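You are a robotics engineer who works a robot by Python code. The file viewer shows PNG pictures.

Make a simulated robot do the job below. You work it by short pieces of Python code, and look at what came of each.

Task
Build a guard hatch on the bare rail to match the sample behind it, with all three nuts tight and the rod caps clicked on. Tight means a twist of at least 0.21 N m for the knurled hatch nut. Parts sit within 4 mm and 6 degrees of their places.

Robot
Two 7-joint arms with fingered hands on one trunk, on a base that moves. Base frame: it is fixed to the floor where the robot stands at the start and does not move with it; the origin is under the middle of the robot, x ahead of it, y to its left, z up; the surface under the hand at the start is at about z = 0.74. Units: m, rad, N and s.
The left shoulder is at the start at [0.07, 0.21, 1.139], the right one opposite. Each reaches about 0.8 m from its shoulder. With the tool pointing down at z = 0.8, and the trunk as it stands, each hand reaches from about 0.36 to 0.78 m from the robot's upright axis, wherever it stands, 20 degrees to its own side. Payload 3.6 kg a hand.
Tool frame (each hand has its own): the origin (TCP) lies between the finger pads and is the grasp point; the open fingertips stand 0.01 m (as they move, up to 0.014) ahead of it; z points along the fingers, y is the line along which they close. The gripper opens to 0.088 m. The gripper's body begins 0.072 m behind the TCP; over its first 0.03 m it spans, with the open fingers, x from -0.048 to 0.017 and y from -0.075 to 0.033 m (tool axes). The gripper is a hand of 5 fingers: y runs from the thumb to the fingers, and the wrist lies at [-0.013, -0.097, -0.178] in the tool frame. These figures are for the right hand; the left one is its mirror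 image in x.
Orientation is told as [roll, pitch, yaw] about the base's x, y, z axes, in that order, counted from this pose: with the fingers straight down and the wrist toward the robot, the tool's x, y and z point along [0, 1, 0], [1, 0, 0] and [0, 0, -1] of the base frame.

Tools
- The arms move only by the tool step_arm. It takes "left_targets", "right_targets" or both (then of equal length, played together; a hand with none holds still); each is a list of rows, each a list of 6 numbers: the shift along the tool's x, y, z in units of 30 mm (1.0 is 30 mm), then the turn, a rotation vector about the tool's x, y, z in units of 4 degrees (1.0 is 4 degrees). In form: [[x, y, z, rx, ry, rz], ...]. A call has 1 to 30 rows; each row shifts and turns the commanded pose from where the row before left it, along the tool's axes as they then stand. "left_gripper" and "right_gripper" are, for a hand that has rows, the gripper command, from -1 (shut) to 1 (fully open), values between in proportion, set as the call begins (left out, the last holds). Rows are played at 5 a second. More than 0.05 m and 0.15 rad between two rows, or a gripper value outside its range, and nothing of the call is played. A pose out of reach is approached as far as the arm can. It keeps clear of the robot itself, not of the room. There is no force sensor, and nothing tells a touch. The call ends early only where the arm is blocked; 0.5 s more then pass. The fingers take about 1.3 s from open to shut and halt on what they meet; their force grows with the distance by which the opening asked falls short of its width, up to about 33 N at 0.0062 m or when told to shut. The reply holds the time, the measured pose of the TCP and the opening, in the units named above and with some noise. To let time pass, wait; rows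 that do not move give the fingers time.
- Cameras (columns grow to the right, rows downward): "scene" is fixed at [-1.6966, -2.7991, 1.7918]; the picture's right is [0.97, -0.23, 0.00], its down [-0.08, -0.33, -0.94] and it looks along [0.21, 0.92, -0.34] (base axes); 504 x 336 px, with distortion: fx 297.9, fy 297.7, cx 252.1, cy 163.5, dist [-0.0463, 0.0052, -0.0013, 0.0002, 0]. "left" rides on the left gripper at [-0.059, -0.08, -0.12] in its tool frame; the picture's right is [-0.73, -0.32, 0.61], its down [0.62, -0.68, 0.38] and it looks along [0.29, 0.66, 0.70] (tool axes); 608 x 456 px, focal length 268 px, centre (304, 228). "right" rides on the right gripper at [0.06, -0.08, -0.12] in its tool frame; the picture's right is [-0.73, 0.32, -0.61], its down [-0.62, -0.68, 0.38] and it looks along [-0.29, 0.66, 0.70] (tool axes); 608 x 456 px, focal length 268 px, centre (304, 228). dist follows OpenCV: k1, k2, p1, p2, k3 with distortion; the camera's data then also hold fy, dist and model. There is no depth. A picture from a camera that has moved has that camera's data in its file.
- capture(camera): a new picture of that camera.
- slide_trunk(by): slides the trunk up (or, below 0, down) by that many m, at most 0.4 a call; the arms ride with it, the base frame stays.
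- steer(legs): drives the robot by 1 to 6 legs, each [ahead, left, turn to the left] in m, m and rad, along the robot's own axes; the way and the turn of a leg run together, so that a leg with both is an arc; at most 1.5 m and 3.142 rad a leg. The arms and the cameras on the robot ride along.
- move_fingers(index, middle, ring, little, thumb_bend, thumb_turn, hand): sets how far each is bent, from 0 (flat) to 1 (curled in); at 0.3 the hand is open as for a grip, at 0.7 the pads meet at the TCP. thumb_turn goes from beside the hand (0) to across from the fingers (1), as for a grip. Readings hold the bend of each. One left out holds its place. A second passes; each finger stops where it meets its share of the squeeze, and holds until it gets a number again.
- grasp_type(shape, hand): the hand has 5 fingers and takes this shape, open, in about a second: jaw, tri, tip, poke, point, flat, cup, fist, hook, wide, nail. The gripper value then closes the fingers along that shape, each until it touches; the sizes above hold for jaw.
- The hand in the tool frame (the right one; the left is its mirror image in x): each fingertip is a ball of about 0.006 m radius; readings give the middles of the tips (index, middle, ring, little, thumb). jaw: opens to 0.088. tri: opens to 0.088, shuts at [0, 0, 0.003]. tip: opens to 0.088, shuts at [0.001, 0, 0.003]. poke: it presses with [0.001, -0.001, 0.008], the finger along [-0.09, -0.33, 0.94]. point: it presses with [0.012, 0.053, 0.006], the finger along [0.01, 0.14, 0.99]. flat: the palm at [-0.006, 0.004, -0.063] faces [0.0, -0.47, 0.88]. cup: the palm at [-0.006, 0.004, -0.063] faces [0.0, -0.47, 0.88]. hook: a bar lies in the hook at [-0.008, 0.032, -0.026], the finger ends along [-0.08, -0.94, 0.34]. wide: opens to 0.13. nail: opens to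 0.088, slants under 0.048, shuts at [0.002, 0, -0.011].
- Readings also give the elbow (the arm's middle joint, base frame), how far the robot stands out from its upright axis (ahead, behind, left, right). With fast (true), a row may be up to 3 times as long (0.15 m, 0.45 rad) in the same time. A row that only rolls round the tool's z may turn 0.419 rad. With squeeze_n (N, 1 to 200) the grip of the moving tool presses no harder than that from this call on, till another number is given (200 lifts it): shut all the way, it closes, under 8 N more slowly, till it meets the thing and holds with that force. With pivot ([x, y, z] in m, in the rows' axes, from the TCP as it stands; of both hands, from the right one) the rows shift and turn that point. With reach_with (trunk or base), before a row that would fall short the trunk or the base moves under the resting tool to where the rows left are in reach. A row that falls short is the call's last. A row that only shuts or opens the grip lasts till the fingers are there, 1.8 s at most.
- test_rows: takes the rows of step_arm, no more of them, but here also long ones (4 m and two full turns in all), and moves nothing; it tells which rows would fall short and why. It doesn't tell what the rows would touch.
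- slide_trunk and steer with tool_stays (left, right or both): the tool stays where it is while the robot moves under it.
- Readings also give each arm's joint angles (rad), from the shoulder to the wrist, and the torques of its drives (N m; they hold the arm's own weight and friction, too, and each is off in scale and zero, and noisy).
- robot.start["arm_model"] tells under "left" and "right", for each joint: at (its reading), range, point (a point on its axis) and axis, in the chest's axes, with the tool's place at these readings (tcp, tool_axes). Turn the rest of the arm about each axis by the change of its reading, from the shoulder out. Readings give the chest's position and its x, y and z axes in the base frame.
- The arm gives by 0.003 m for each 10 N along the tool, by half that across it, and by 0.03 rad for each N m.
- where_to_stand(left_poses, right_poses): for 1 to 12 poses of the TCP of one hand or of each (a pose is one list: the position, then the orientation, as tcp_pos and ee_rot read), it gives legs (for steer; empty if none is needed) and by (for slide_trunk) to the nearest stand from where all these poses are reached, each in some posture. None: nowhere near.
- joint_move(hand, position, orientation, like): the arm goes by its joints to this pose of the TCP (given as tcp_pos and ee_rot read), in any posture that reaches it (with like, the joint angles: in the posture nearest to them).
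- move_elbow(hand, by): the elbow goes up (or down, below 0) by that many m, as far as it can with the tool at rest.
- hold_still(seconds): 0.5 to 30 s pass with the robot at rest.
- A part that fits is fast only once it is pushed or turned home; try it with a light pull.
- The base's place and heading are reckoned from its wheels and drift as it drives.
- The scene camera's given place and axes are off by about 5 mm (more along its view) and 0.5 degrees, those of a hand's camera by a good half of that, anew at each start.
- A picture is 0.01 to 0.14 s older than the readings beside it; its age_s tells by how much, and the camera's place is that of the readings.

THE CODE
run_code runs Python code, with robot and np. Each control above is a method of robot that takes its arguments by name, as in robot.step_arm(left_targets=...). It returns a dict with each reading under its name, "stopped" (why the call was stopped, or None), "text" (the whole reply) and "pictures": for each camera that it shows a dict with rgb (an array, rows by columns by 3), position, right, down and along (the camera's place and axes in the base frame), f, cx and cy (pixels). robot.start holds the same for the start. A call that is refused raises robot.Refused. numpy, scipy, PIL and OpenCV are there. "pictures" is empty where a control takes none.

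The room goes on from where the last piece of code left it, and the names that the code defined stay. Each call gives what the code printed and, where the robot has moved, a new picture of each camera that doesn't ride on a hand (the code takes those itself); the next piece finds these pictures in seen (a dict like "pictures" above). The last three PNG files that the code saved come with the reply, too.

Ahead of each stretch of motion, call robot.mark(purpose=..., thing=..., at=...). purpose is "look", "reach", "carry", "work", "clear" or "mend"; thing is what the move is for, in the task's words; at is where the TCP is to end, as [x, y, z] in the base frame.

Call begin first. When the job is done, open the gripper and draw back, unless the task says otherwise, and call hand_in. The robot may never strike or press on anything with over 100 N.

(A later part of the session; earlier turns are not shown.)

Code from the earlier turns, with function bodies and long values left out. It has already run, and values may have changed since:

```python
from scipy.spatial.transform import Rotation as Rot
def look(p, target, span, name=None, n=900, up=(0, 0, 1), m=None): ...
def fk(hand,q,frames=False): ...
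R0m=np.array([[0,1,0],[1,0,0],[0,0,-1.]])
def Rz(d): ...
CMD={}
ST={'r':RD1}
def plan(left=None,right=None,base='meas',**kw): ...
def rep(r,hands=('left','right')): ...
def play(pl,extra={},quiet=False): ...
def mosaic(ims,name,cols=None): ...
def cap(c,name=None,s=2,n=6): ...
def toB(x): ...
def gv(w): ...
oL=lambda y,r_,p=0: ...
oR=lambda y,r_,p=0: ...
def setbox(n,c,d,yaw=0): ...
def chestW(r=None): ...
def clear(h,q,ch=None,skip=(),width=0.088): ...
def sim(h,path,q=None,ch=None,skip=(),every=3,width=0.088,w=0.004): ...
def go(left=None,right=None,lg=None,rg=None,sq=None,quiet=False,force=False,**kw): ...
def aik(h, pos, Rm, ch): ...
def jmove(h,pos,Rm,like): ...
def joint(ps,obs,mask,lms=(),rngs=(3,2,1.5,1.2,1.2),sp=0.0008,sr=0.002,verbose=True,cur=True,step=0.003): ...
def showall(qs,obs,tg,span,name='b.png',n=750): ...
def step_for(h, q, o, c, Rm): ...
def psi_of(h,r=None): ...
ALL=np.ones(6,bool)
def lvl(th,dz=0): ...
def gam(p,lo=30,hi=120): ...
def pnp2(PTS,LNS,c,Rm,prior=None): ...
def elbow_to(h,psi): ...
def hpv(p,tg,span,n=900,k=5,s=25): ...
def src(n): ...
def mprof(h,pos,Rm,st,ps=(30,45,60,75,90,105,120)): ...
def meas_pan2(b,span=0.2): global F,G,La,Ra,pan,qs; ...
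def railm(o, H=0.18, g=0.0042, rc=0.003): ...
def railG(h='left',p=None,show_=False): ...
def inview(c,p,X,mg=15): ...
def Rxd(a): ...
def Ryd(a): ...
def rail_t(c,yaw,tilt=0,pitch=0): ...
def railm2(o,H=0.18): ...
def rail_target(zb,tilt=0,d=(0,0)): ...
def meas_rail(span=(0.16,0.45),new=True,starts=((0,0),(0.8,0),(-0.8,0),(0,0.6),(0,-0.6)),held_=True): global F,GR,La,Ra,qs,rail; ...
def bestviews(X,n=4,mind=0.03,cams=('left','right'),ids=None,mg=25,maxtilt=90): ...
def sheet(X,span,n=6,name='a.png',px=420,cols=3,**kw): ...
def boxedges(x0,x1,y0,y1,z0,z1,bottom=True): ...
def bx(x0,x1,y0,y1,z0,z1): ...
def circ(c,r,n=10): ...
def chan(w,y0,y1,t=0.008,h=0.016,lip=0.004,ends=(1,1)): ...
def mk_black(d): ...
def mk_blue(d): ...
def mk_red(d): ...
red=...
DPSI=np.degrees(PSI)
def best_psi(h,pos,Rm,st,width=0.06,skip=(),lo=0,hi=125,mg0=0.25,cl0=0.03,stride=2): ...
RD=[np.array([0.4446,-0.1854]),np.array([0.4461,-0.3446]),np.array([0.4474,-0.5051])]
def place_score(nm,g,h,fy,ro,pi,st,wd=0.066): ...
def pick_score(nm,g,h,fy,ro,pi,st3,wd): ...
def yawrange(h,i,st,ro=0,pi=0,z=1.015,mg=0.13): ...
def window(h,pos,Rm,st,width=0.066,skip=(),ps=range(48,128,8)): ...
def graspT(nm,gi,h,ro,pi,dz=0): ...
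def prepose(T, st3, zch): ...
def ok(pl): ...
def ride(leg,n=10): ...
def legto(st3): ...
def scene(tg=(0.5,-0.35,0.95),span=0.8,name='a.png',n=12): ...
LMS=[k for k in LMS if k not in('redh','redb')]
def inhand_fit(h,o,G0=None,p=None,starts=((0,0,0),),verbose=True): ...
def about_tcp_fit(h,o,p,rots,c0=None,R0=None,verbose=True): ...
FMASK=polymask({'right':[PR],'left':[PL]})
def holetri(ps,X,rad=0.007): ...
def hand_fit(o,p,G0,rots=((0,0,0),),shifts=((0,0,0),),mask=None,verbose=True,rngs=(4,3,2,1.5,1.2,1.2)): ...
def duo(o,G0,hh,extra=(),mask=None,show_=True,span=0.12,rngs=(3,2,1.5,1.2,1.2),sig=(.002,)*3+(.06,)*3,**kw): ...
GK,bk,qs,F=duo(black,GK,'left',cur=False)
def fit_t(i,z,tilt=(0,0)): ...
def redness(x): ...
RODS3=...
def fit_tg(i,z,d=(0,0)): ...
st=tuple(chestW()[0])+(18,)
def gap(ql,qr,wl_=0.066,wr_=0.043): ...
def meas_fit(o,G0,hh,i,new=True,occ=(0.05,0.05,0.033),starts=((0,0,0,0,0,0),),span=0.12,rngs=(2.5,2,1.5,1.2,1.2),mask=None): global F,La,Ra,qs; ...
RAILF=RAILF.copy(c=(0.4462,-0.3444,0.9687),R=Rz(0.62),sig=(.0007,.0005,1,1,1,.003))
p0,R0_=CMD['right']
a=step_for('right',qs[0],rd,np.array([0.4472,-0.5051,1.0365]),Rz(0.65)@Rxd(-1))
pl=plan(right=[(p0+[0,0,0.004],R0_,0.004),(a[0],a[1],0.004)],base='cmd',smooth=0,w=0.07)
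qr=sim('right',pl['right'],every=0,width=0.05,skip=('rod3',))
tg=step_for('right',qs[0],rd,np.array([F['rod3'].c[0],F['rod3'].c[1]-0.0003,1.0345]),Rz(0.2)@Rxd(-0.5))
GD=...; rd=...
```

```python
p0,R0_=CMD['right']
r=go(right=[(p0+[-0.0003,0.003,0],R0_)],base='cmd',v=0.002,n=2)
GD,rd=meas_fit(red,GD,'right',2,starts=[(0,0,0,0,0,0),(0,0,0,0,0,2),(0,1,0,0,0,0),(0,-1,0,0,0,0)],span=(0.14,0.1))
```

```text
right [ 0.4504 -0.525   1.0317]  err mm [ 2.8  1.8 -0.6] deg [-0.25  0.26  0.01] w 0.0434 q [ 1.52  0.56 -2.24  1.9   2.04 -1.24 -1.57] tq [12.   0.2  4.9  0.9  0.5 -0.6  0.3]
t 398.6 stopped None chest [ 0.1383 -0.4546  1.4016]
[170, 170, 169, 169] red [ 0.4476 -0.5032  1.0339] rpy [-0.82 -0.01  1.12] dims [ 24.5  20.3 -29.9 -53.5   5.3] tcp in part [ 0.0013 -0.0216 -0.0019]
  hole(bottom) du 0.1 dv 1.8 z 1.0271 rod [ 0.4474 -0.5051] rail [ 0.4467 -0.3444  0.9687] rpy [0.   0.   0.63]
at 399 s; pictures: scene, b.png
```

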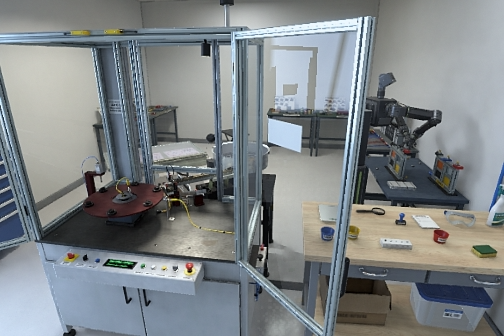

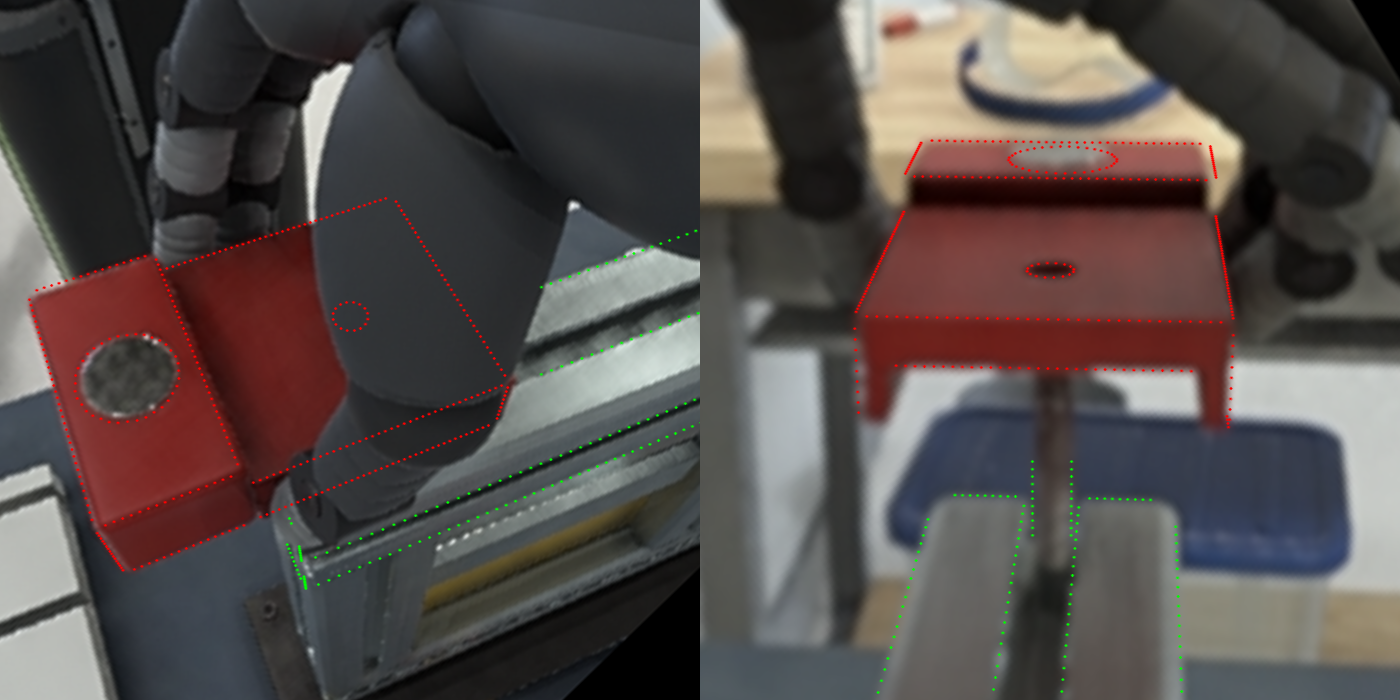

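```python
p0,R0_=CMD['right']
r=go(right=[(p0+[0,0,-0.0025],R0_)],base='cmd',v=0.002,n=2)
GD,rd=meas_fit(red,GD,'right',2,starts=[(0,0,0,0,0,0),(0,1,0,0,0,0),(0,-1,0,0,0,0)],span=(0.14,0.1))
```

```text
right [ 0.4496 -0.5274  1.0293]  err mm [ 2.  -0.7 -0.5] deg [-0.28  0.27  0.14] w 0.0434 q [ 1.52  0.56 -2.24  1.9   2.04 -1.24 -1.57] tq [11.2  0.2  5.2  0.9  0.4 -0.6  0.2]
t 399.3 stopped None chest [ 0.1382 -0.4548  1.4016]
[161, 160, 157] red [ 0.4473 -0.5047  1.0313] rpy [-0.94 -0.02  1.02] dims [ 24.5  20.3 -29.9 -53.5   5.3] tcp in part [ 0.0013 -0.0217 -0.0018]
  hole(bottom) du -0.4 dv 0.3 z 1.0245 rod [ 0.4476 -0.5051] rail [ 0.4466 -0.3445  0.9687] rpy [0.   0.   0.62]
at 399 s; pictures: scene, b.png
```

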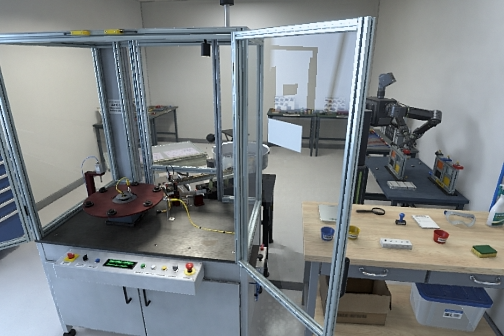

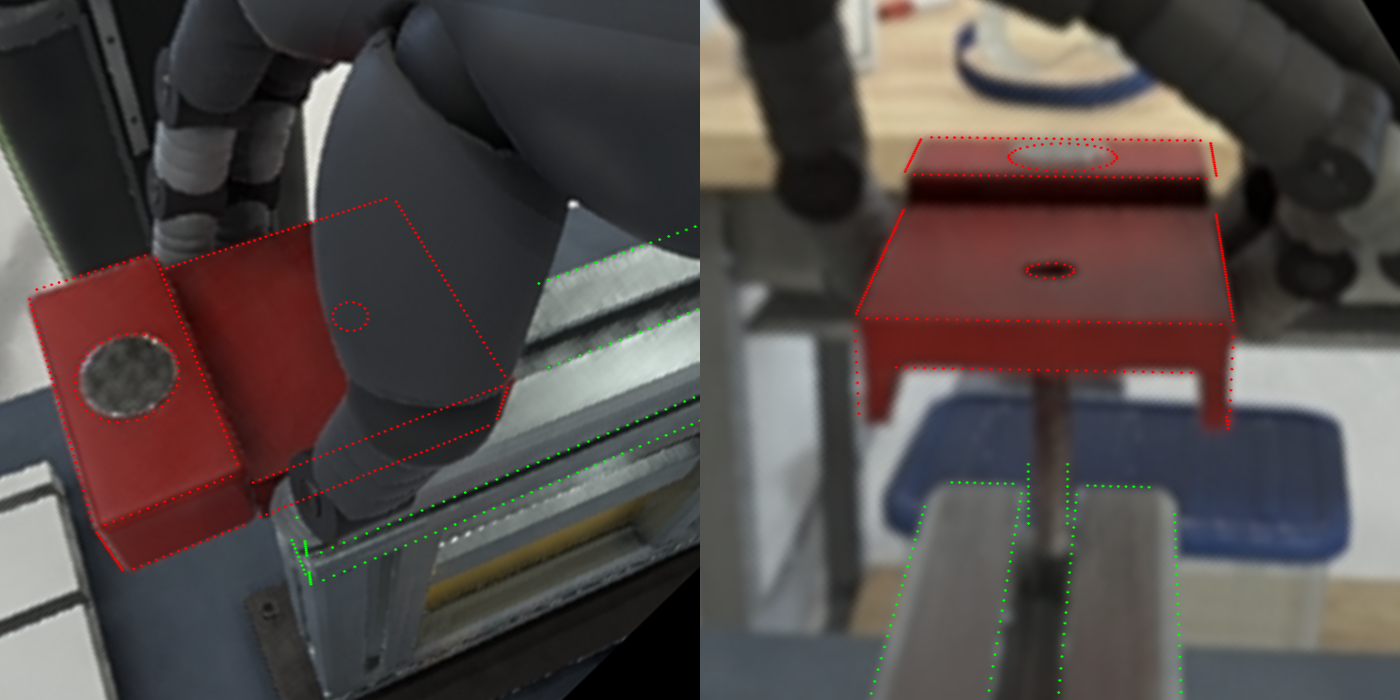

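```python
p0,R0_=CMD['right']
r=go(right=[(p0+[0.0002,0.0002,-0.004],R0_)],base='cmd',v=0.002,n=2)
GD,rd=meas_fit(red,GD,'right',2,starts=[(0,0,0,0,0,0),(0,0,2,5,0,0),(0,0,4,10,0,0)],span=(0.14,0.1))
```

```text
right [ 0.4491 -0.5261  1.0257]  err mm [ 1.3  0.4 -0.1] deg [-0.27  0.3   0.05] w 0.0434 q [ 1.51  0.56 -2.24  1.89  2.04 -1.24 -1.57] tq [11.1  0.3  5.1  0.9  0.4 -0.6  0.3]
t 400.1 stopped None chest [ 0.1383 -0.4548  1.4016]
[151, 150, 109] red [ 0.4467 -0.504   1.0277] rpy [-0.99 -0.54  1.13] dims [ 24.5  20.3 -29.9 -53.5   5.3] tcp in part [ 0.0013 -0.0216 -0.0019]
  hole(bottom) du -0.8 dv 1.0 z 1.0209 rod [ 0.4475 -0.5051] rail [ 0.4466 -0.3444  0.9687] rpy [0.   0.   0.61]
at 400 s; pictures: scene, b.png
```

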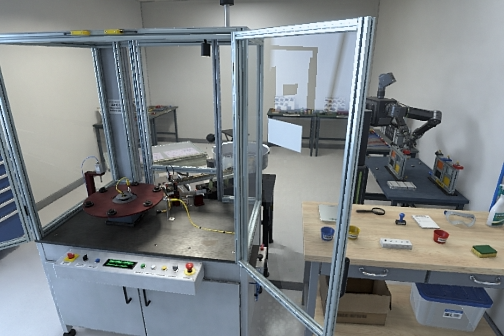

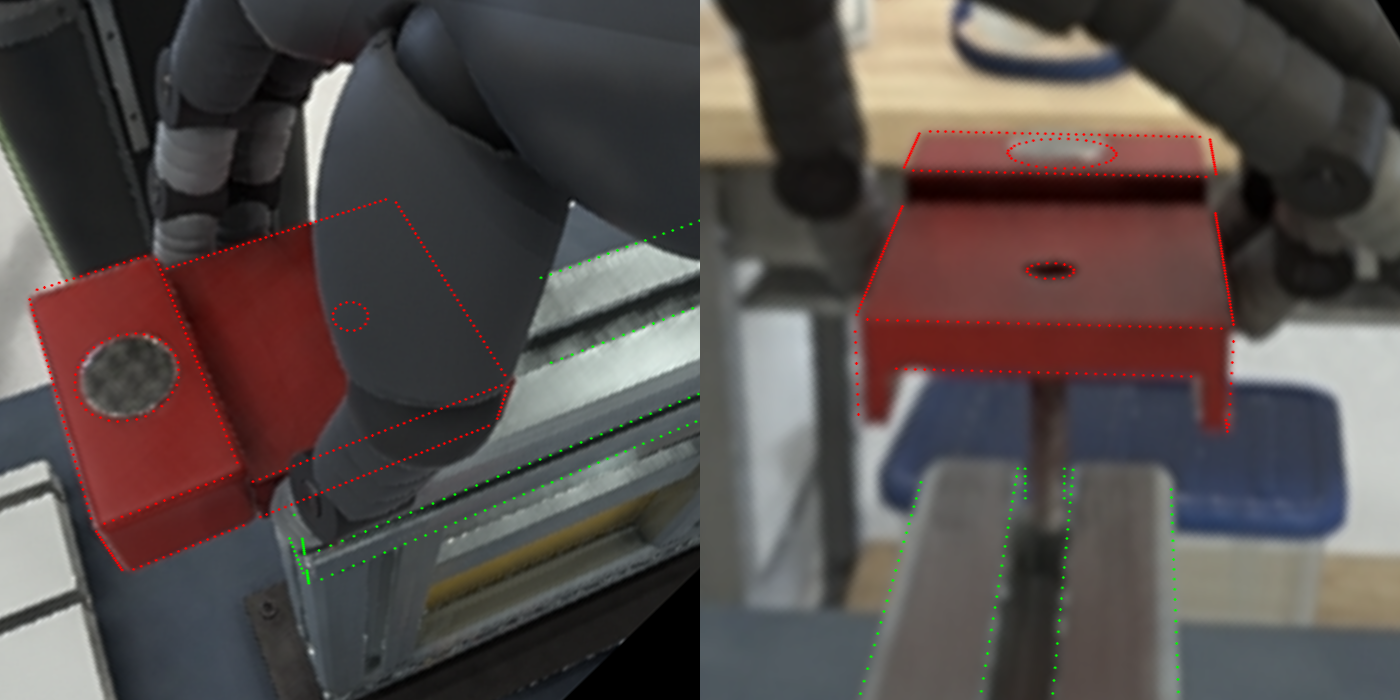

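```python
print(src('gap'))
tg=step_for('right',qs[0],rd,np.array([F['rod3'].c[0]-0.0002,F['rod3'].c[1]+0.0005,1.0065]),Rz(0.9)@Rxd(-0.3)@Ryd(-0.2))
print(tg[0]-CMD['right'][0])
r=go(right=[tg],base='cmd',v=0.005)
GD,rd=meas_fit(red,GD,'right',2,starts=[(0,0,0,0,0,0),(0,0,2,5,0,0),(0,0,4,10,0,0)],span=(0.14,0.1))
```

```text
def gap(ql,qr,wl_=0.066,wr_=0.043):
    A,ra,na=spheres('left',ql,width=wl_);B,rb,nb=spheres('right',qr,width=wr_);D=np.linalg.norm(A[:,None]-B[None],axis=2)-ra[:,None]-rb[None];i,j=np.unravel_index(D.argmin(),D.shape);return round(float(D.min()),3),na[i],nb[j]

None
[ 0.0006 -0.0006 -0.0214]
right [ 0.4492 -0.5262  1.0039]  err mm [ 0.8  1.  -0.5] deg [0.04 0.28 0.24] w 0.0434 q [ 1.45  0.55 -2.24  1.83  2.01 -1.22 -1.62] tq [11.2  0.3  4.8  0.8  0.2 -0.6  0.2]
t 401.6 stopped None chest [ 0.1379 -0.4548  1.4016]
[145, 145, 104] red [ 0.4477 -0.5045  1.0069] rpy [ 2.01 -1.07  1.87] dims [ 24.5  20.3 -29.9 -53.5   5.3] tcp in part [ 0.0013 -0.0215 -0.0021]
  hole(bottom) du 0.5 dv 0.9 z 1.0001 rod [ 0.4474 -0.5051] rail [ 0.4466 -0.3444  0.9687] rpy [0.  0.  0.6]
at 402 s; pictures: scene, b.png
```

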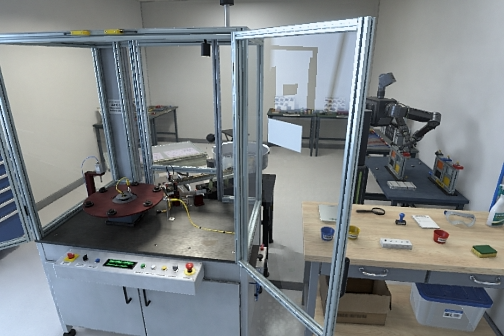

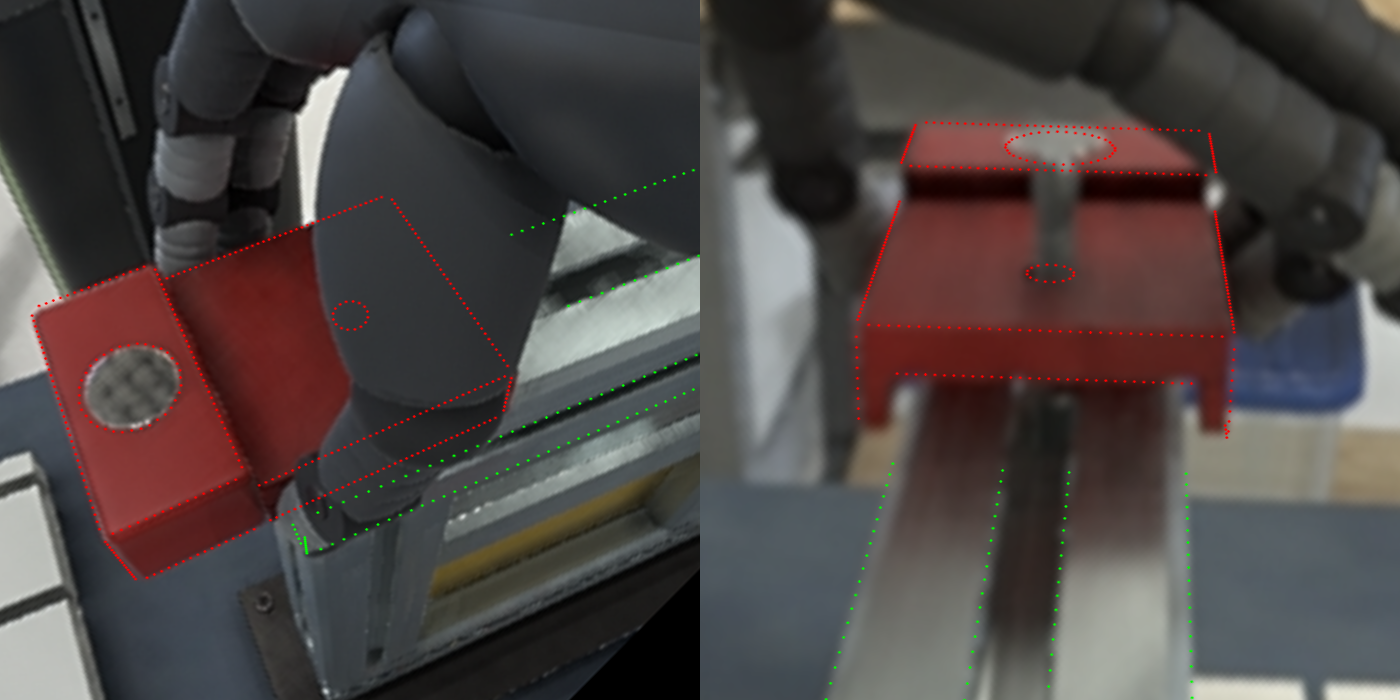

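```python
tg=step_for('right',qs[0],rd,np.array([rd.c[0]-0.0003,rd.c[1]-0.0008,0.9953]),Rz(0.8)@Rxd(0.5)@Ryd(-0.3))
print(tg[0]-CMD['right'][0])
r=go(right=[tg],base='cmd',v=0.004)
GD,rd=meas_fit(red,GD,'right',2,starts=[(0,0,0,0,0,0),(0,0,2,3,0,0),(0,0,0,-3,0,0)],span=(0.14,0.1))
```

```text
[-0.0007 -0.0009 -0.0111]
right [ 0.448  -0.5271  0.9943]  err mm [0.3 0.9 1.1] deg [0.1  0.13 0.25] w 0.0434 q [ 1.42  0.53 -2.24  1.79  2.02 -1.23 -1.61] tq [10.9  0.5  4.7  0.9  0.4 -0.7  0.2]
t 403.1 stopped None chest [ 0.1382 -0.4544  1.4016]
[142, 137, 116] red [ 0.4451 -0.5054  0.9949] rpy [ 2.14 -0.22  1.36] dims [ 24.5  20.3 -29.9 -53.5   5.3] tcp in part [ 0.003  -0.0218 -0.0006]
  hole(bottom) du -2.1 dv 0.0 z 0.9881 rod [ 0.4472 -0.5051] rail [ 0.4466 -0.3444  0.9687] rpy [0.   0.   0.57]
at 403 s; pictures: scene, b.png
```

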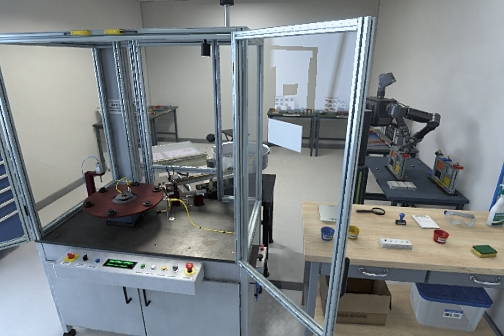

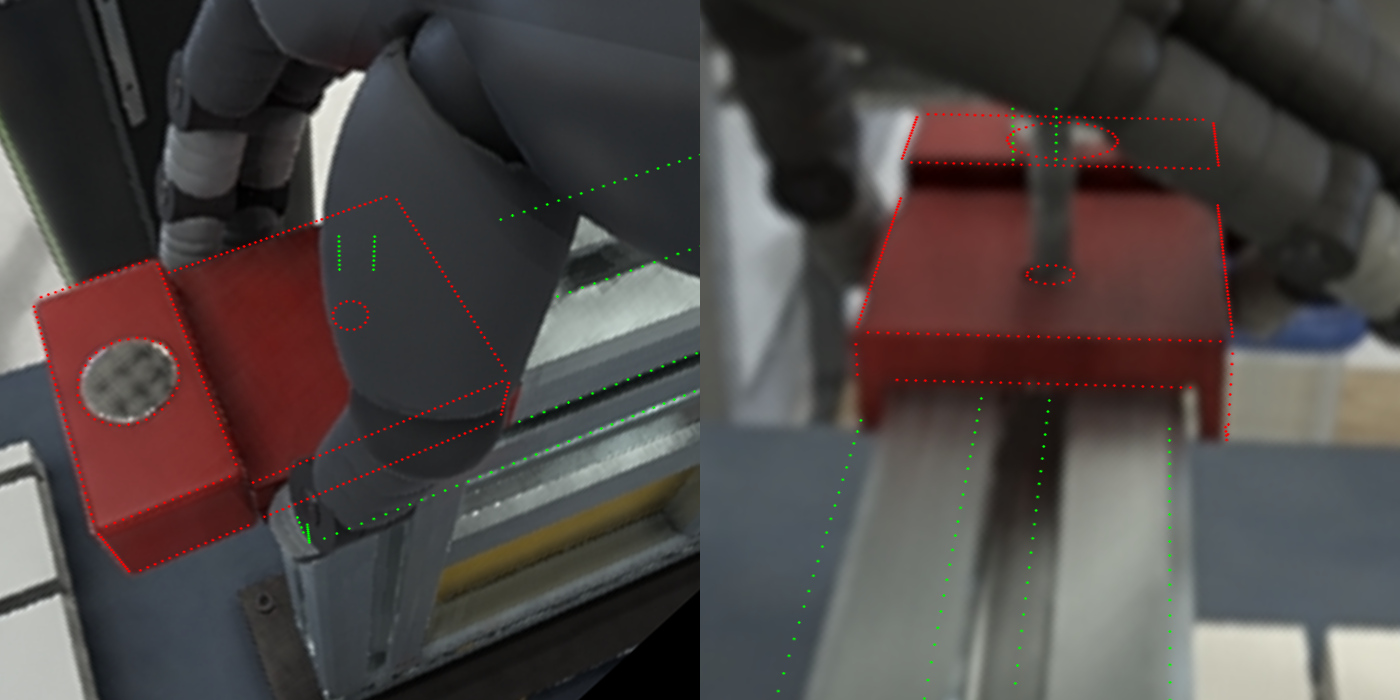

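```python
setbox('f_red',(0.4475,-0.522,0.992),(0.05,0.076,0.022))
cp_,cR=chestW();hd=np.degrees(np.arctan2(cR[1,0],cR[0,0]));print(cp_,hd)
PT={'nA':(0.8106,-0.003,0.752),'nB':(0.701,-0.112,0.752),'nC':(0.3047,-0.2477,0.752),'capA':(0.7354,0.151,0.751),'capB':(0.526,-0.4463,0.751),'capC':(0.2923,0.1163,0.751)}
def scan(nm,h,zs,ro=0,pi=0,st2=None,wd=0.05,yaws=range(-120,121,30)):
    oo=oL if h=='left' else oR;st2=st2 or (cp_[0],cp_[1],hd)
    for z in zs:
        s=''
        for y in yaws:
            b=best_psi(h,PT[nm],oo(y,ro,pi),(st2[0],st2[1],z,st2[2]),wd,stride=3,cl0=0.024)
            s+=' %d:%s'%(y,'.' if b[0]<=0.3 else '%.1f(%d)'%(b[0],b[1]))
        print(nm,h,z,s)
for nm,h,zs in[('nB','left',(1.1,1.17)),('nA','left',(1.1,1.17)),('capA','left',(1.03,1.1)),('nC','left',(1.25,1.33,1.4)),('nC','right',(1.25,1.33,1.4)),('capC','left',(1.1,1.25,1.33))]: scan(nm,h,zs)
```

```text
[ 0.137  -0.4504  1.4017] 18.068491568961484
nB left 1.1  -120:. -90:. -60:0.5(96) -30:1.5(92) 0:1.0(48) 30:. 60:. 90:. 120:.
nB left 1.17  -120:. -90:. -60:. -30:1.2(96) 0:0.6(120) 30:. 60:. 90:. 120:.
nA left 1.1  -120:. -90:. -60:. -30:. 0:. 30:. 60:. 90:. 120:.
nA left 1.17  -120:. -90:. -60:. -30:. 0:. 30:. 60:. 90:. 120:.
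capA left 1.03  -120:. -90:. -60:. -30:. 0:. 30:. 60:. 90:. 120:.
capA left 1.1  -120:. -90:. -60:. -30:. 0:. 30:. 60:. 90:. 120:.
nC left 1.25  -120:0.5(100) -90:1.5(80) -60:1.5(56) -30:1.4(12) 0:1.3(0) 30:0.9(0) 60:. 90:. 120:.
nC left 1.33  -120:0.5(100) -90:1.5(92) -60:1.5(72) -30:1.5(72) 0:1.5(36) 30:1.5(0) 60:. 90:. 120:.
nC left 1.4  -120:0.5(100) -90:1.5(96) -60:1.5(84) -30:1.5(84) 0:1.5(36) 30:1.5(0) 60:0.6(0) 90:. 120:.
nC right 1.25  -120:. -90:. -60:. -30:. 0:. 30:. 60:1.4(0) 90:1.5(24) 120:0.6(0)
nC right 1.33  -120:. -90:. -60:. -30:. 0:. 30:1.1(0) 60:1.5(24) 90:1.5(24) 120:0.6(0)
nC right 1.4  -120:. -90:. -60:. -30:. 0:. 30:0.9(12) 60:1.5(24) 90:1.5(36) 120:0.6(0)
capC left 1.1  -120:. -90:. -60:0.8(104) -30:1.0(80) 0:1.4(76) 30:1.5(64) 60:0.9(84) 90:. 120:.
capC left 1.25  -120:. -90:0.3(116) -60:1.4(116) -30:1.5(100) 0:1.5(80) 30:1.5(60) 60:1.5(120) 90:1.3(0) 120:0.4(116)
capC left 1.33  -120:. -90:. -60:. -30:1.5(100) 0:1.5(96) 30:1.5(120) 60:1.5(96) 90:1.5(24) 120:1.1(0)
at 403 s; pictures: none, as the robot has not moved
```

```python
p0,R0_=CMD['right']
robot.mark(purpose='clear',thing='red block',at=toB(p0+[0,0,0.06]))
r=robot.move_fingers(index=.39,middle=.39,thumb_bend=.39,hand='right');rep(r,('right',));print(r['right_bend'],r['right_fingertips'])
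Ra=cap('right');La=cap('left')
mosaic([look(Ra,np.r_[RD[2],0.99],0.14,n=700,up=(1e-3,0,1))['rgb'],look(La,np.r_[RD[2],0.99],0.1,n=700,up=(1e-3,0,1))['rgb']],'b.png')
```

```text
right [ 0.4481 -0.5274  0.9939]  err mm [0.5 0.7 0.6] deg [0.1  0.16 0.25] w 0.0677 q [ 1.42  0.53 -2.24  1.78  2.02 -1.23 -1.62] tq [11.7  0.6  4.4  1.1  0.4 -0.6  0.2]
t 404.0 stopped None chest [ 0.1381 -0.4548  1.4016]
[0.39, 0.38, 0.1, 0.1, 0.34, 0.98] [[0.0049, 0.0401, 0.0028], [-0.0089, 0.0407, 0.0033], [-0.0262, 0.0731, -0.0114], [-0.0412, 0.0591, -0.0244], [-0.0002, -0.0433, 0.0018]]
at 404 s; pictures: scene, b.png
```

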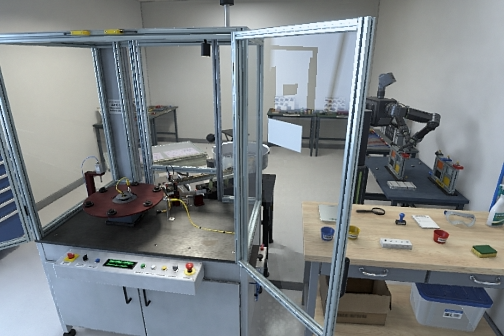

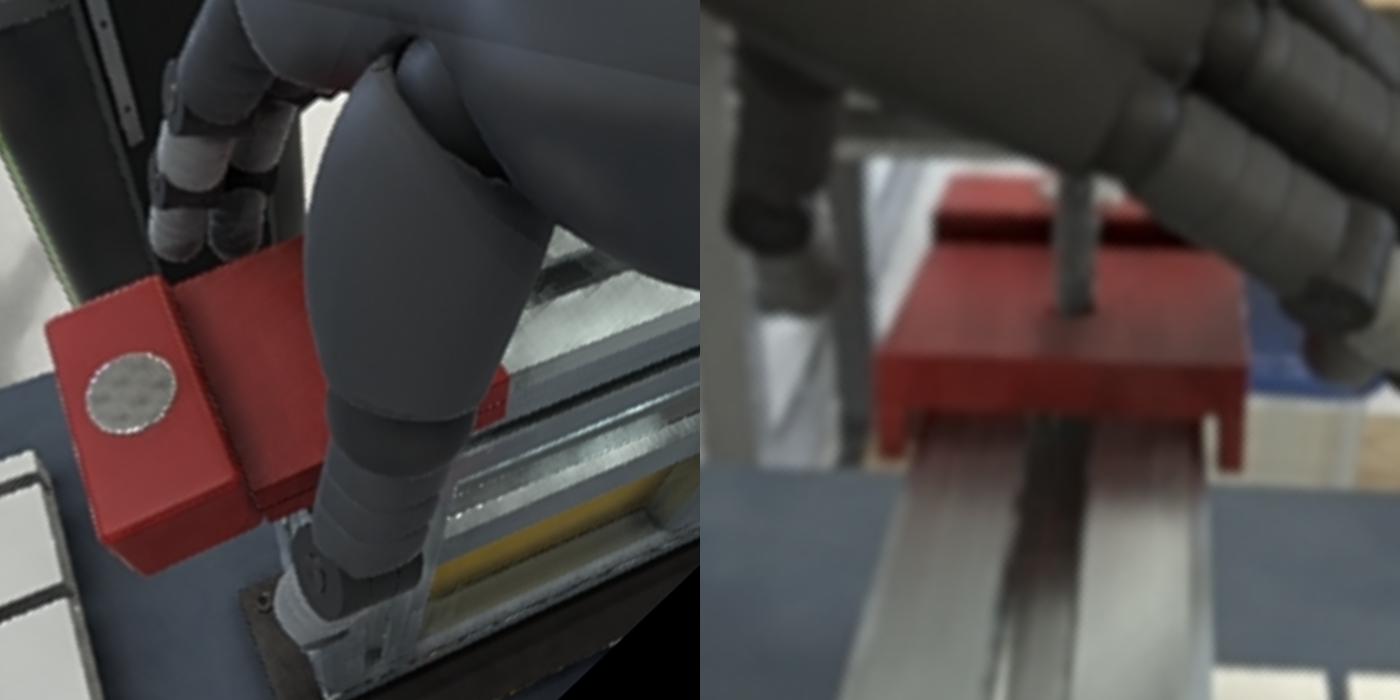

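```python
p0,R0_=CMD['right']
# plan the way on to the blue pull
Tb=graspT('blue',0,'right',4,2);print(Tb[0],Rot.from_matrix(Tb[1]@R0m.T).as_euler('xyz',degrees=True))
for z in(1.1,1.14): window('right',Tb[0],Tb[1],(cp_[0],cp_[1],z,hd),0.058)
window('left',PT['nB'],oL(-30,0,0),(cp_[0],cp_[1],1.1,hd),0.05)
window('left',PT['nB'],oL(-20,0,0),(cp_[0],cp_[1],1.1,hd),0.05)
r=go(right=[(p0+[0,0,0.055],R0_)],base='cmd',v=0.02)
Ra=cap('right');La=cap('left')
rr=red.copy(c=np.array([0.446,-0.505,0.9953]),R=Rz(0.7),free=ALL,sig=(.003,)*3+(.06,)*3)
qs,F=joint([Ra,La],[o.copy(free=(1,1,0,0,0,0),sig=(.003,)*3+(.02,)*3) for o in RODS3]+[RAILF.copy(free=(1,0,0,0,0,1),sig=(.003,)*3+(.02,)*3),rr],FMASK,LMS,rngs=(5,4,3,2,1.5,1.2),verbose=True,cur=False)
showall(qs,list(F.values()),np.r_[RD[2],0.99],(0.16,0.12),n=700)
```

```text
[ 0.8139 -0.3267  0.7555] [ 4.     -2.     -0.8916]
48:0.23/-26u 56:0.25/-22u 64:0.28/-18u 72:0.31/-15u 80:0.34/-11u 88:0.39/-5u 96:0.43/1u 104:0.48/9u 112:0.54/16u 120:0.40/23f
48:0.35/-36u 56:0.36/-27u 64:0.38/-19u 72:0.41/-11u 80:0.44/-2u 88:0.47/8u 96:0.51/16u 104:0.56/23f 112:0.52/23f 120:0.39/23f
48:0.35/37f 56:0.41/39f 64:0.48/41f 72:0.55/42f 80:0.63/44f 88:0.70/44f 96:0.77/45f 104:0.72/45f 112:0.56/43f 120:0.41/41f
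48:0.38/36f 56:0.44/37f 64:0.51/38f 72:0.58/39f 80:0.66/39f 88:0.73/40f 96:0.81/40f 104:0.71/40f 112:0.55/39f 120:0.40/37f
right [ 0.449  -0.5268  1.0473]  err mm [ 1.4  1.2 -0.9] deg [0.05 0.15 0.33] w 0.0661 q [ 1.53  0.6  -2.21  1.92  2.06 -1.28 -1.56] tq [11.9  1.1  5.1  1.   0.5 -0.6  0.2]
t 405.5 stopped None chest [ 0.1379 -0.454   1.4049]
E mm/mrad [[0.6, -1.3, 0.2, 1.1, 0.7, -0.1], [-1.5, 0.9, -0.4, -2.2, -0.7, 0.7]] lm [(1, 'sc1')]
  rod1 [ 0.4446 -0.1854  0.    ] rpy [0. 0. 0.] n [0, 0]
  rod2 [ 0.4474 -0.3443  0.    ] rpy [0. 0. 0.] n [0, 14]
  rod3 [ 0.4459 -0.5049  0.    ] rpy [0. 0. 0.] n [0, 28]
  rail [ 0.4448 -0.3444  0.9687] rpy [0.   0.   0.64] n [126, 152]
  red [ 0.4456 -0.5044  0.9975] rpy [ 4.86 -1.58  0.08] dims [ 24.5  20.3 -29.9 -53.5   5.3] n [117, 141]
at 405 s; pictures: scene, b.png
```

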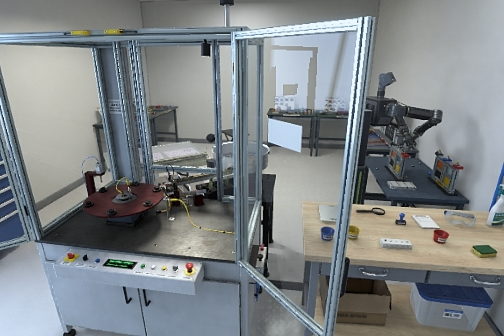

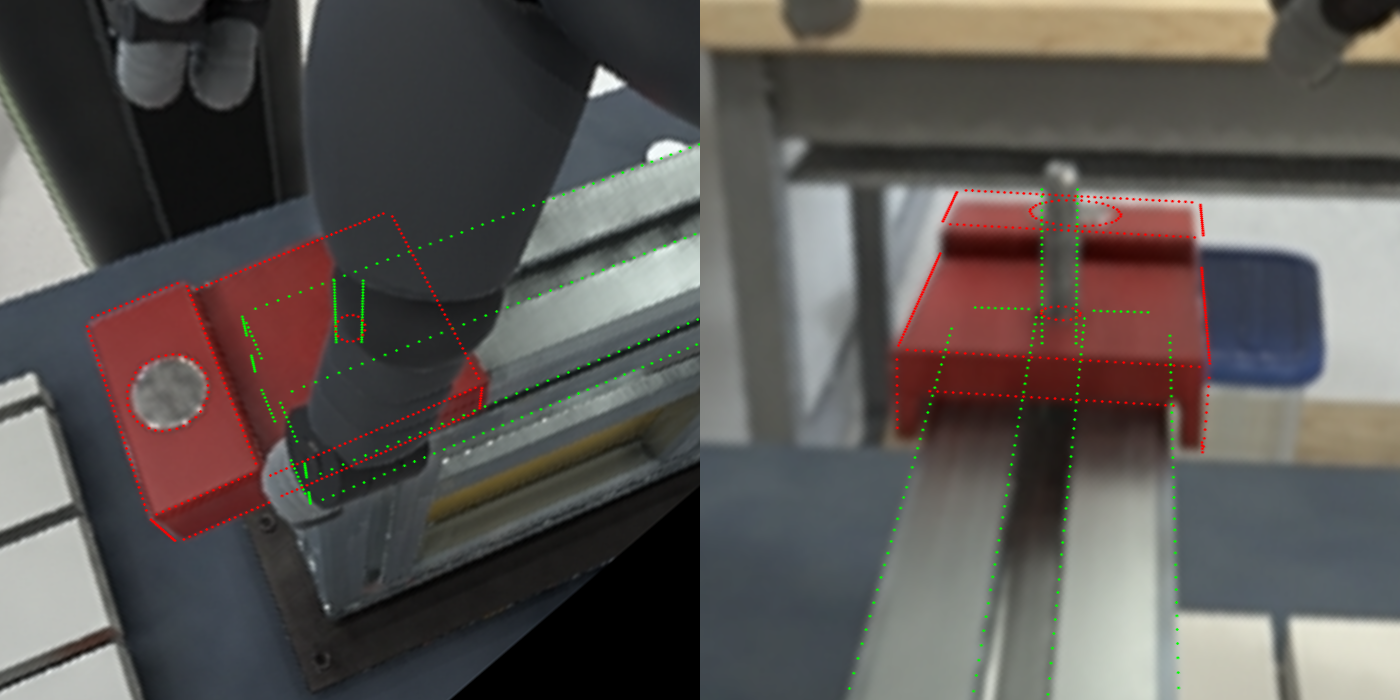

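```python
print(psi_of('left'),psi_of('right'),CMD.keys())
dzs=1.405-1.14
TbP=(Tb[0]+[0,0,0.04+dzs],Tb[1]);TnB=(np.array(PT['nB']),oL(-25,0,0));TnP=(TnB[0]+[0,0,0.04+dzs],TnB[1])
window('left',PT['nB'],TnB[1],(cp_[0],cp_[1],1.14,hd),0.05)
wr=[(np.array([0.50,-0.51,1.085]),oR(140,15,0)),(np.array([0.60,-0.46,1.10]),oR(80,8,0)),(np.array([0.74,-0.36,1.10]),oR(20,4,2)),TbP]
wl=[(np.array([0.55,-0.30,1.07]),oL(-70,-7,5)),(np.array([0.64,-0.17,1.075]),oL(-40,0,0)),TnP]
pl=plan(wl,wr,base='cmd',v=0.035,w=0.14)
print(len(pl['left']))
ql=sim('left',pl['left'],width=0.06);qr=sim('right',pl['right'],width=0.06)
print(ok(pl))
```

```text
(1, 124, 0.19) (0, 112, 0.11) dict_keys(['left', 'right'])
48:0.46/20f 56:0.52/24f 64:0.58/28f 72:0.65/31f 80:0.71/33f 88:0.78/35f 96:0.85/36f 104:0.73/36f 112:0.57/35f 120:0.42/34f
25
0 [ 0.525 -0.385  1.02 ] q [ 1.54  0.3  -2.36  1.76  1.03  0.13 -0.02] err 0.000 elbow [ 0.4  -0.07  1.38] (0.053, 'hatch', 'thumb')
3 [ 0.534 -0.356  1.037] q [ 1.62  0.36 -2.38  1.81  1.03  0.07  0.1 ] err 0.000 elbow [ 0.39 -0.05  1.4 ] (0.067, 'hatch', 'thumb')
6 [ 0.546 -0.318  1.058] q [ 1.77  0.36 -2.46  1.85  1.09  0.05  0.22] err 0.000 elbow [ 0.38 -0.05  1.44] (0.088, 'hatch', 'thumb')
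9 [ 0.565 -0.279  1.07 ] q [ 1.88  0.34 -2.57  1.81  1.07  0.1   0.43] err 0.006 elbow [ 0.38 -0.06  1.47] (0.112, 'f_black', 'thumb')
12 [ 0.591 -0.241  1.072] q [ 1.9   0.34 -2.57  1.72  0.86  0.14  0.8 ] err 0.038 elbow [ 0.38 -0.06  1.48] (0.142, 'f_black', 'thumb')
15 [ 0.617 -0.204  1.074] q [ 1.9   0.35 -2.57  1.61  0.54  0.17  1.24] err 0.054 elbow [ 0.38 -0.05  1.48] (0.167, 'f_black', 'thumb')
18 [ 0.645 -0.168  1.072] q [ 1.86  0.35 -2.57  1.46  0.18  0.21  1.71] err 0.046 elbow [ 0.38 -0.05  1.46] (0.178, 'wall', 'kn')
21 [ 0.677 -0.135  1.064] q [ 1.77  0.36 -2.57  1.28 -0.07  0.24  2.03] err 0.015 elbow [ 0.38 -0.05  1.44] (0.155, 'wall', 'fing')
24 [ 0.701 -0.112  1.057] q [ 1.69  0.34 -2.55  1.11 -0.2   0.28  2.2 ] err 0.000 elbow [ 0.39 -0.05  1.42] (0.136, 'wall', 'fing')
worst [((0.053, 'thumb', 0), 'hatch'), ((0.057, 'th', 0), 'rod2'), ((0.076, 'fing', 0), 'f_red'), ((0.099, 'cam', 0), 'rod1')]
0 [ 0.448 -0.528  1.048] q [ 1.52  0.61 -2.19  1.91  2.05 -1.3  -1.55] err 0.000 elbow [ 0.57 -0.69  1.37] (0.03, 'rod3', 'fing')
3 [ 0.473 -0.519  1.066] q [ 1.51  0.77 -2.08  1.91  2.09 -1.24 -1.45] err 0.000 elbow [ 0.55 -0.74  1.38] (0.033, 'rod3', 'fing')
6 [ 0.509 -0.506  1.086] q [ 1.47  0.94 -1.94  1.91  2.1  -1.12 -1.25] err 0.000 elbow [ 0.53 -0.79  1.37] (0.065, 'rod3', 'fing')
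9 [ 0.548 -0.486  1.092] q [ 1.41  1.02 -1.82  1.91  2.02 -0.94 -0.95] err 0.000 elbow [ 0.51 -0.81  1.37] (0.104, 'f_red', 'fing')
12 [ 0.587 -0.466  1.098] q [ 1.38  1.06 -1.77  1.94  1.79 -0.72 -0.5 ] err 0.000 elbow [ 0.51 -0.82  1.37] (0.141, 'f_red', 'thumb')
15 [ 0.637 -0.434  1.1  ] q [ 1.37  0.98 -1.74  1.91  1.33 -0.63  0.22] err 0.000 elbow [ 0.52 -0.8   1.36] (0.119, 's_nuts', 'fing')
18 [ 0.692 -0.394  1.1  ] q [ 1.3   0.81 -1.64  1.8   0.9  -0.81  0.87] err 0.000 elbow [ 0.54 -0.75  1.34] (0.084, 's_barrel', 'fing')
21 [ 0.752 -0.355  1.092] q [ 1.26  0.56 -1.57  1.53  0.69 -1.04  1.26] err 0.000 elbow [ 0.56 -0.68  1.32] (0.076, 's_barrel', 'fing')
24 [ 0.814 -0.327  1.06 ] q [ 1.23  0.26 -1.54  1.01  0.65 -1.05  1.38] err 0.000 elbow [ 0.55 -0.59  1.31] (0.023, 'wall', 'fing')
worst [((0.023, 'fing', 24), 'wall'), ((0.027, 'fing', 2), 'rod3'), ((0.038, 'fing', 0), 'f_red'), ((0.053, 'fing', 0), 'hatch')]
True
at 405 s; pictures: scene
```

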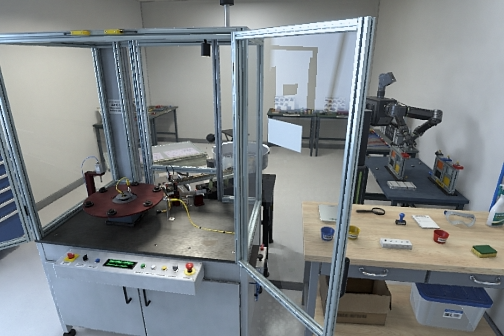

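```python
def qfor(h,T,psi,ch=None,br=0):
    c_,R_=ch or chestW();Q,M,E,Wc=aik(h,R_.T@(np.array(T[0])-c_),R_.T@T[1],np.zeros(3));k=np.abs(DPSI-psi).argmin();return Q[br,k],M[br,k]
def jsim(h,q1,q0=None,n=10,width=0.066,ch=None):
    q0=np.array(ST['r'][h+'_joint angles']) if q0 is None else q0;c_,R_=ch or chestW();o='right' if h=='left' else 'left';qo=np.array(ST['r'][o+'_joint angles'])
    for t in np.linspace(0,1,n+1):
        q=q0+(q1-q0)*t;p,Rt=fk(h,q)[:2];print('%.1f'%t,(R_@p+c_).round(3),clear(h,q,(c_,R_),width=width)[0],gap(q,qo) if h=='left' else gap(qo,q))
q1,m=qfor('left',TnP,96);print(q1.round(2),m);jsim('left',q1)
```

```text
[ 1.31  0.56 -1.69  1.11  1.65 -0.62 -0.28] 0.7982359077338272
0.0 [ 0.524 -0.383  1.023] (0.053, 'hatch', 'thumb') (0.064, 'kn', 'ring')
0.1 [ 0.562 -0.367  1.026] (0.086, 'hatch', 'thumb') (0.074, 'kn', 'ring')
0.2 [ 0.596 -0.347  1.03 ] (0.101, 'rod2', 'cam') (0.091, 'kn', 'wrist')
0.3 [ 0.626 -0.323  1.034] (0.113, 'rod1', 'cam') (0.109, 'kn', 'wrist')
0.4 [ 0.651 -0.296  1.038] (0.108, 's_barrel', 'fing') (0.134, 'palm', 'wrist')
0.5 [ 0.671 -0.267  1.043] (0.115, 's_barrel', 'fing') (0.16, 'cam', 'wrist')
0.6 [ 0.687 -0.235  1.046] (0.133, 's_barrel', 'fing') (0.174, 'cam', 'wrist')
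0.7 [ 0.697 -0.204  1.05 ] (0.142, 'wall', 'fing') (0.191, 'cam', 'wrist')
0.8 [ 0.703 -0.172  1.053] (0.134, 'wall', 'fing') (0.212, 'cam', 'wrist')
0.9 [ 0.704 -0.141  1.056] (0.131, 'wall', 'fing') (0.235, 'cam', 'wrist')
1.0 [ 0.701 -0.111  1.058] (0.133, 'wall', 'fing') (0.26, 'cam', 'wrist')
at 405 s; pictures: none, as the robot has not moved
```

```python
robot.mark(purpose='reach',thing='knurled nut',at=toB(TnB[0]))
r=jmove('left',TnP[0],TnP[1],q1)
robot.mark(purpose='reach',thing='blue pull',at=toB(Tb[0]))
r=go(left=[CMD['left']],right=wr,base='cmd',v=0.035,w=0.14,lg=gv(0.046),rg=gv(0.058))
print(psi_of('left'),psi_of('right'),r['left_fingertips'],r['right_fingertips'])
Ra=cap('right','r.png');La=cap('left','l.png')
```

```text
left [ 0.702  -0.1103  1.0558]  err mm [ 1.   1.7 -1.2] deg [-0.01  0.26  0.13] w 0.0656 q [ 1.28  0.57 -1.62  1.13  1.6  -0.65 -0.27] tq [14.7  2.4  4.3 -0.4  0.2  0.5 -0. ]
t 407.2 stopped None chest [ 0.1372 -0.4534  1.4014]
elbow [ 0.3433 -0.0167  1.3231]
left [ 0.7003 -0.1111  1.0571]  err mm [-0.7  0.9  0.1] deg [0.02 0.22 0.11] w 0.0455 q [ 1.29  0.57 -1.63  1.13  1.6  -0.65 -0.26] tq [14.8  2.2  4.   0.1  0.2  0.6 -0.1]
right [ 0.8134 -0.3257  1.0591]  err mm [-0.5  1.  -1.4] deg [0.12 0.22 0.31] w 0.0576 q [ 1.38  0.25 -1.84  1.03  0.84 -0.96  1.52] tq [16.7  0.8  5.4 -0.2 -0.6 -0.2  0.3]
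t 413.6 stopped None chest [ 0.1379 -0.4534  1.4023]
(0, 92, 0.75) (0, 100, 0.45) [[-0.007, 0.0296, 0.0035], [0.0065, 0.0287, 0.0032], [0.0211, -0.0059, -0.0459], [0.0311, -0.0071, -0.0518], [-0.0001, -0.0301, 0.0021]] [[0.0067, 0.0346, 0.0036], [-0.0074, 0.0345, 0.0041], [-0.0208, -0.0055, -0.0469], [-0.0305, -0.0069, -0.052], [0.0005, -0.0352, 0.003]]
at 414 s; pictures: scene, r.png, l.png
```

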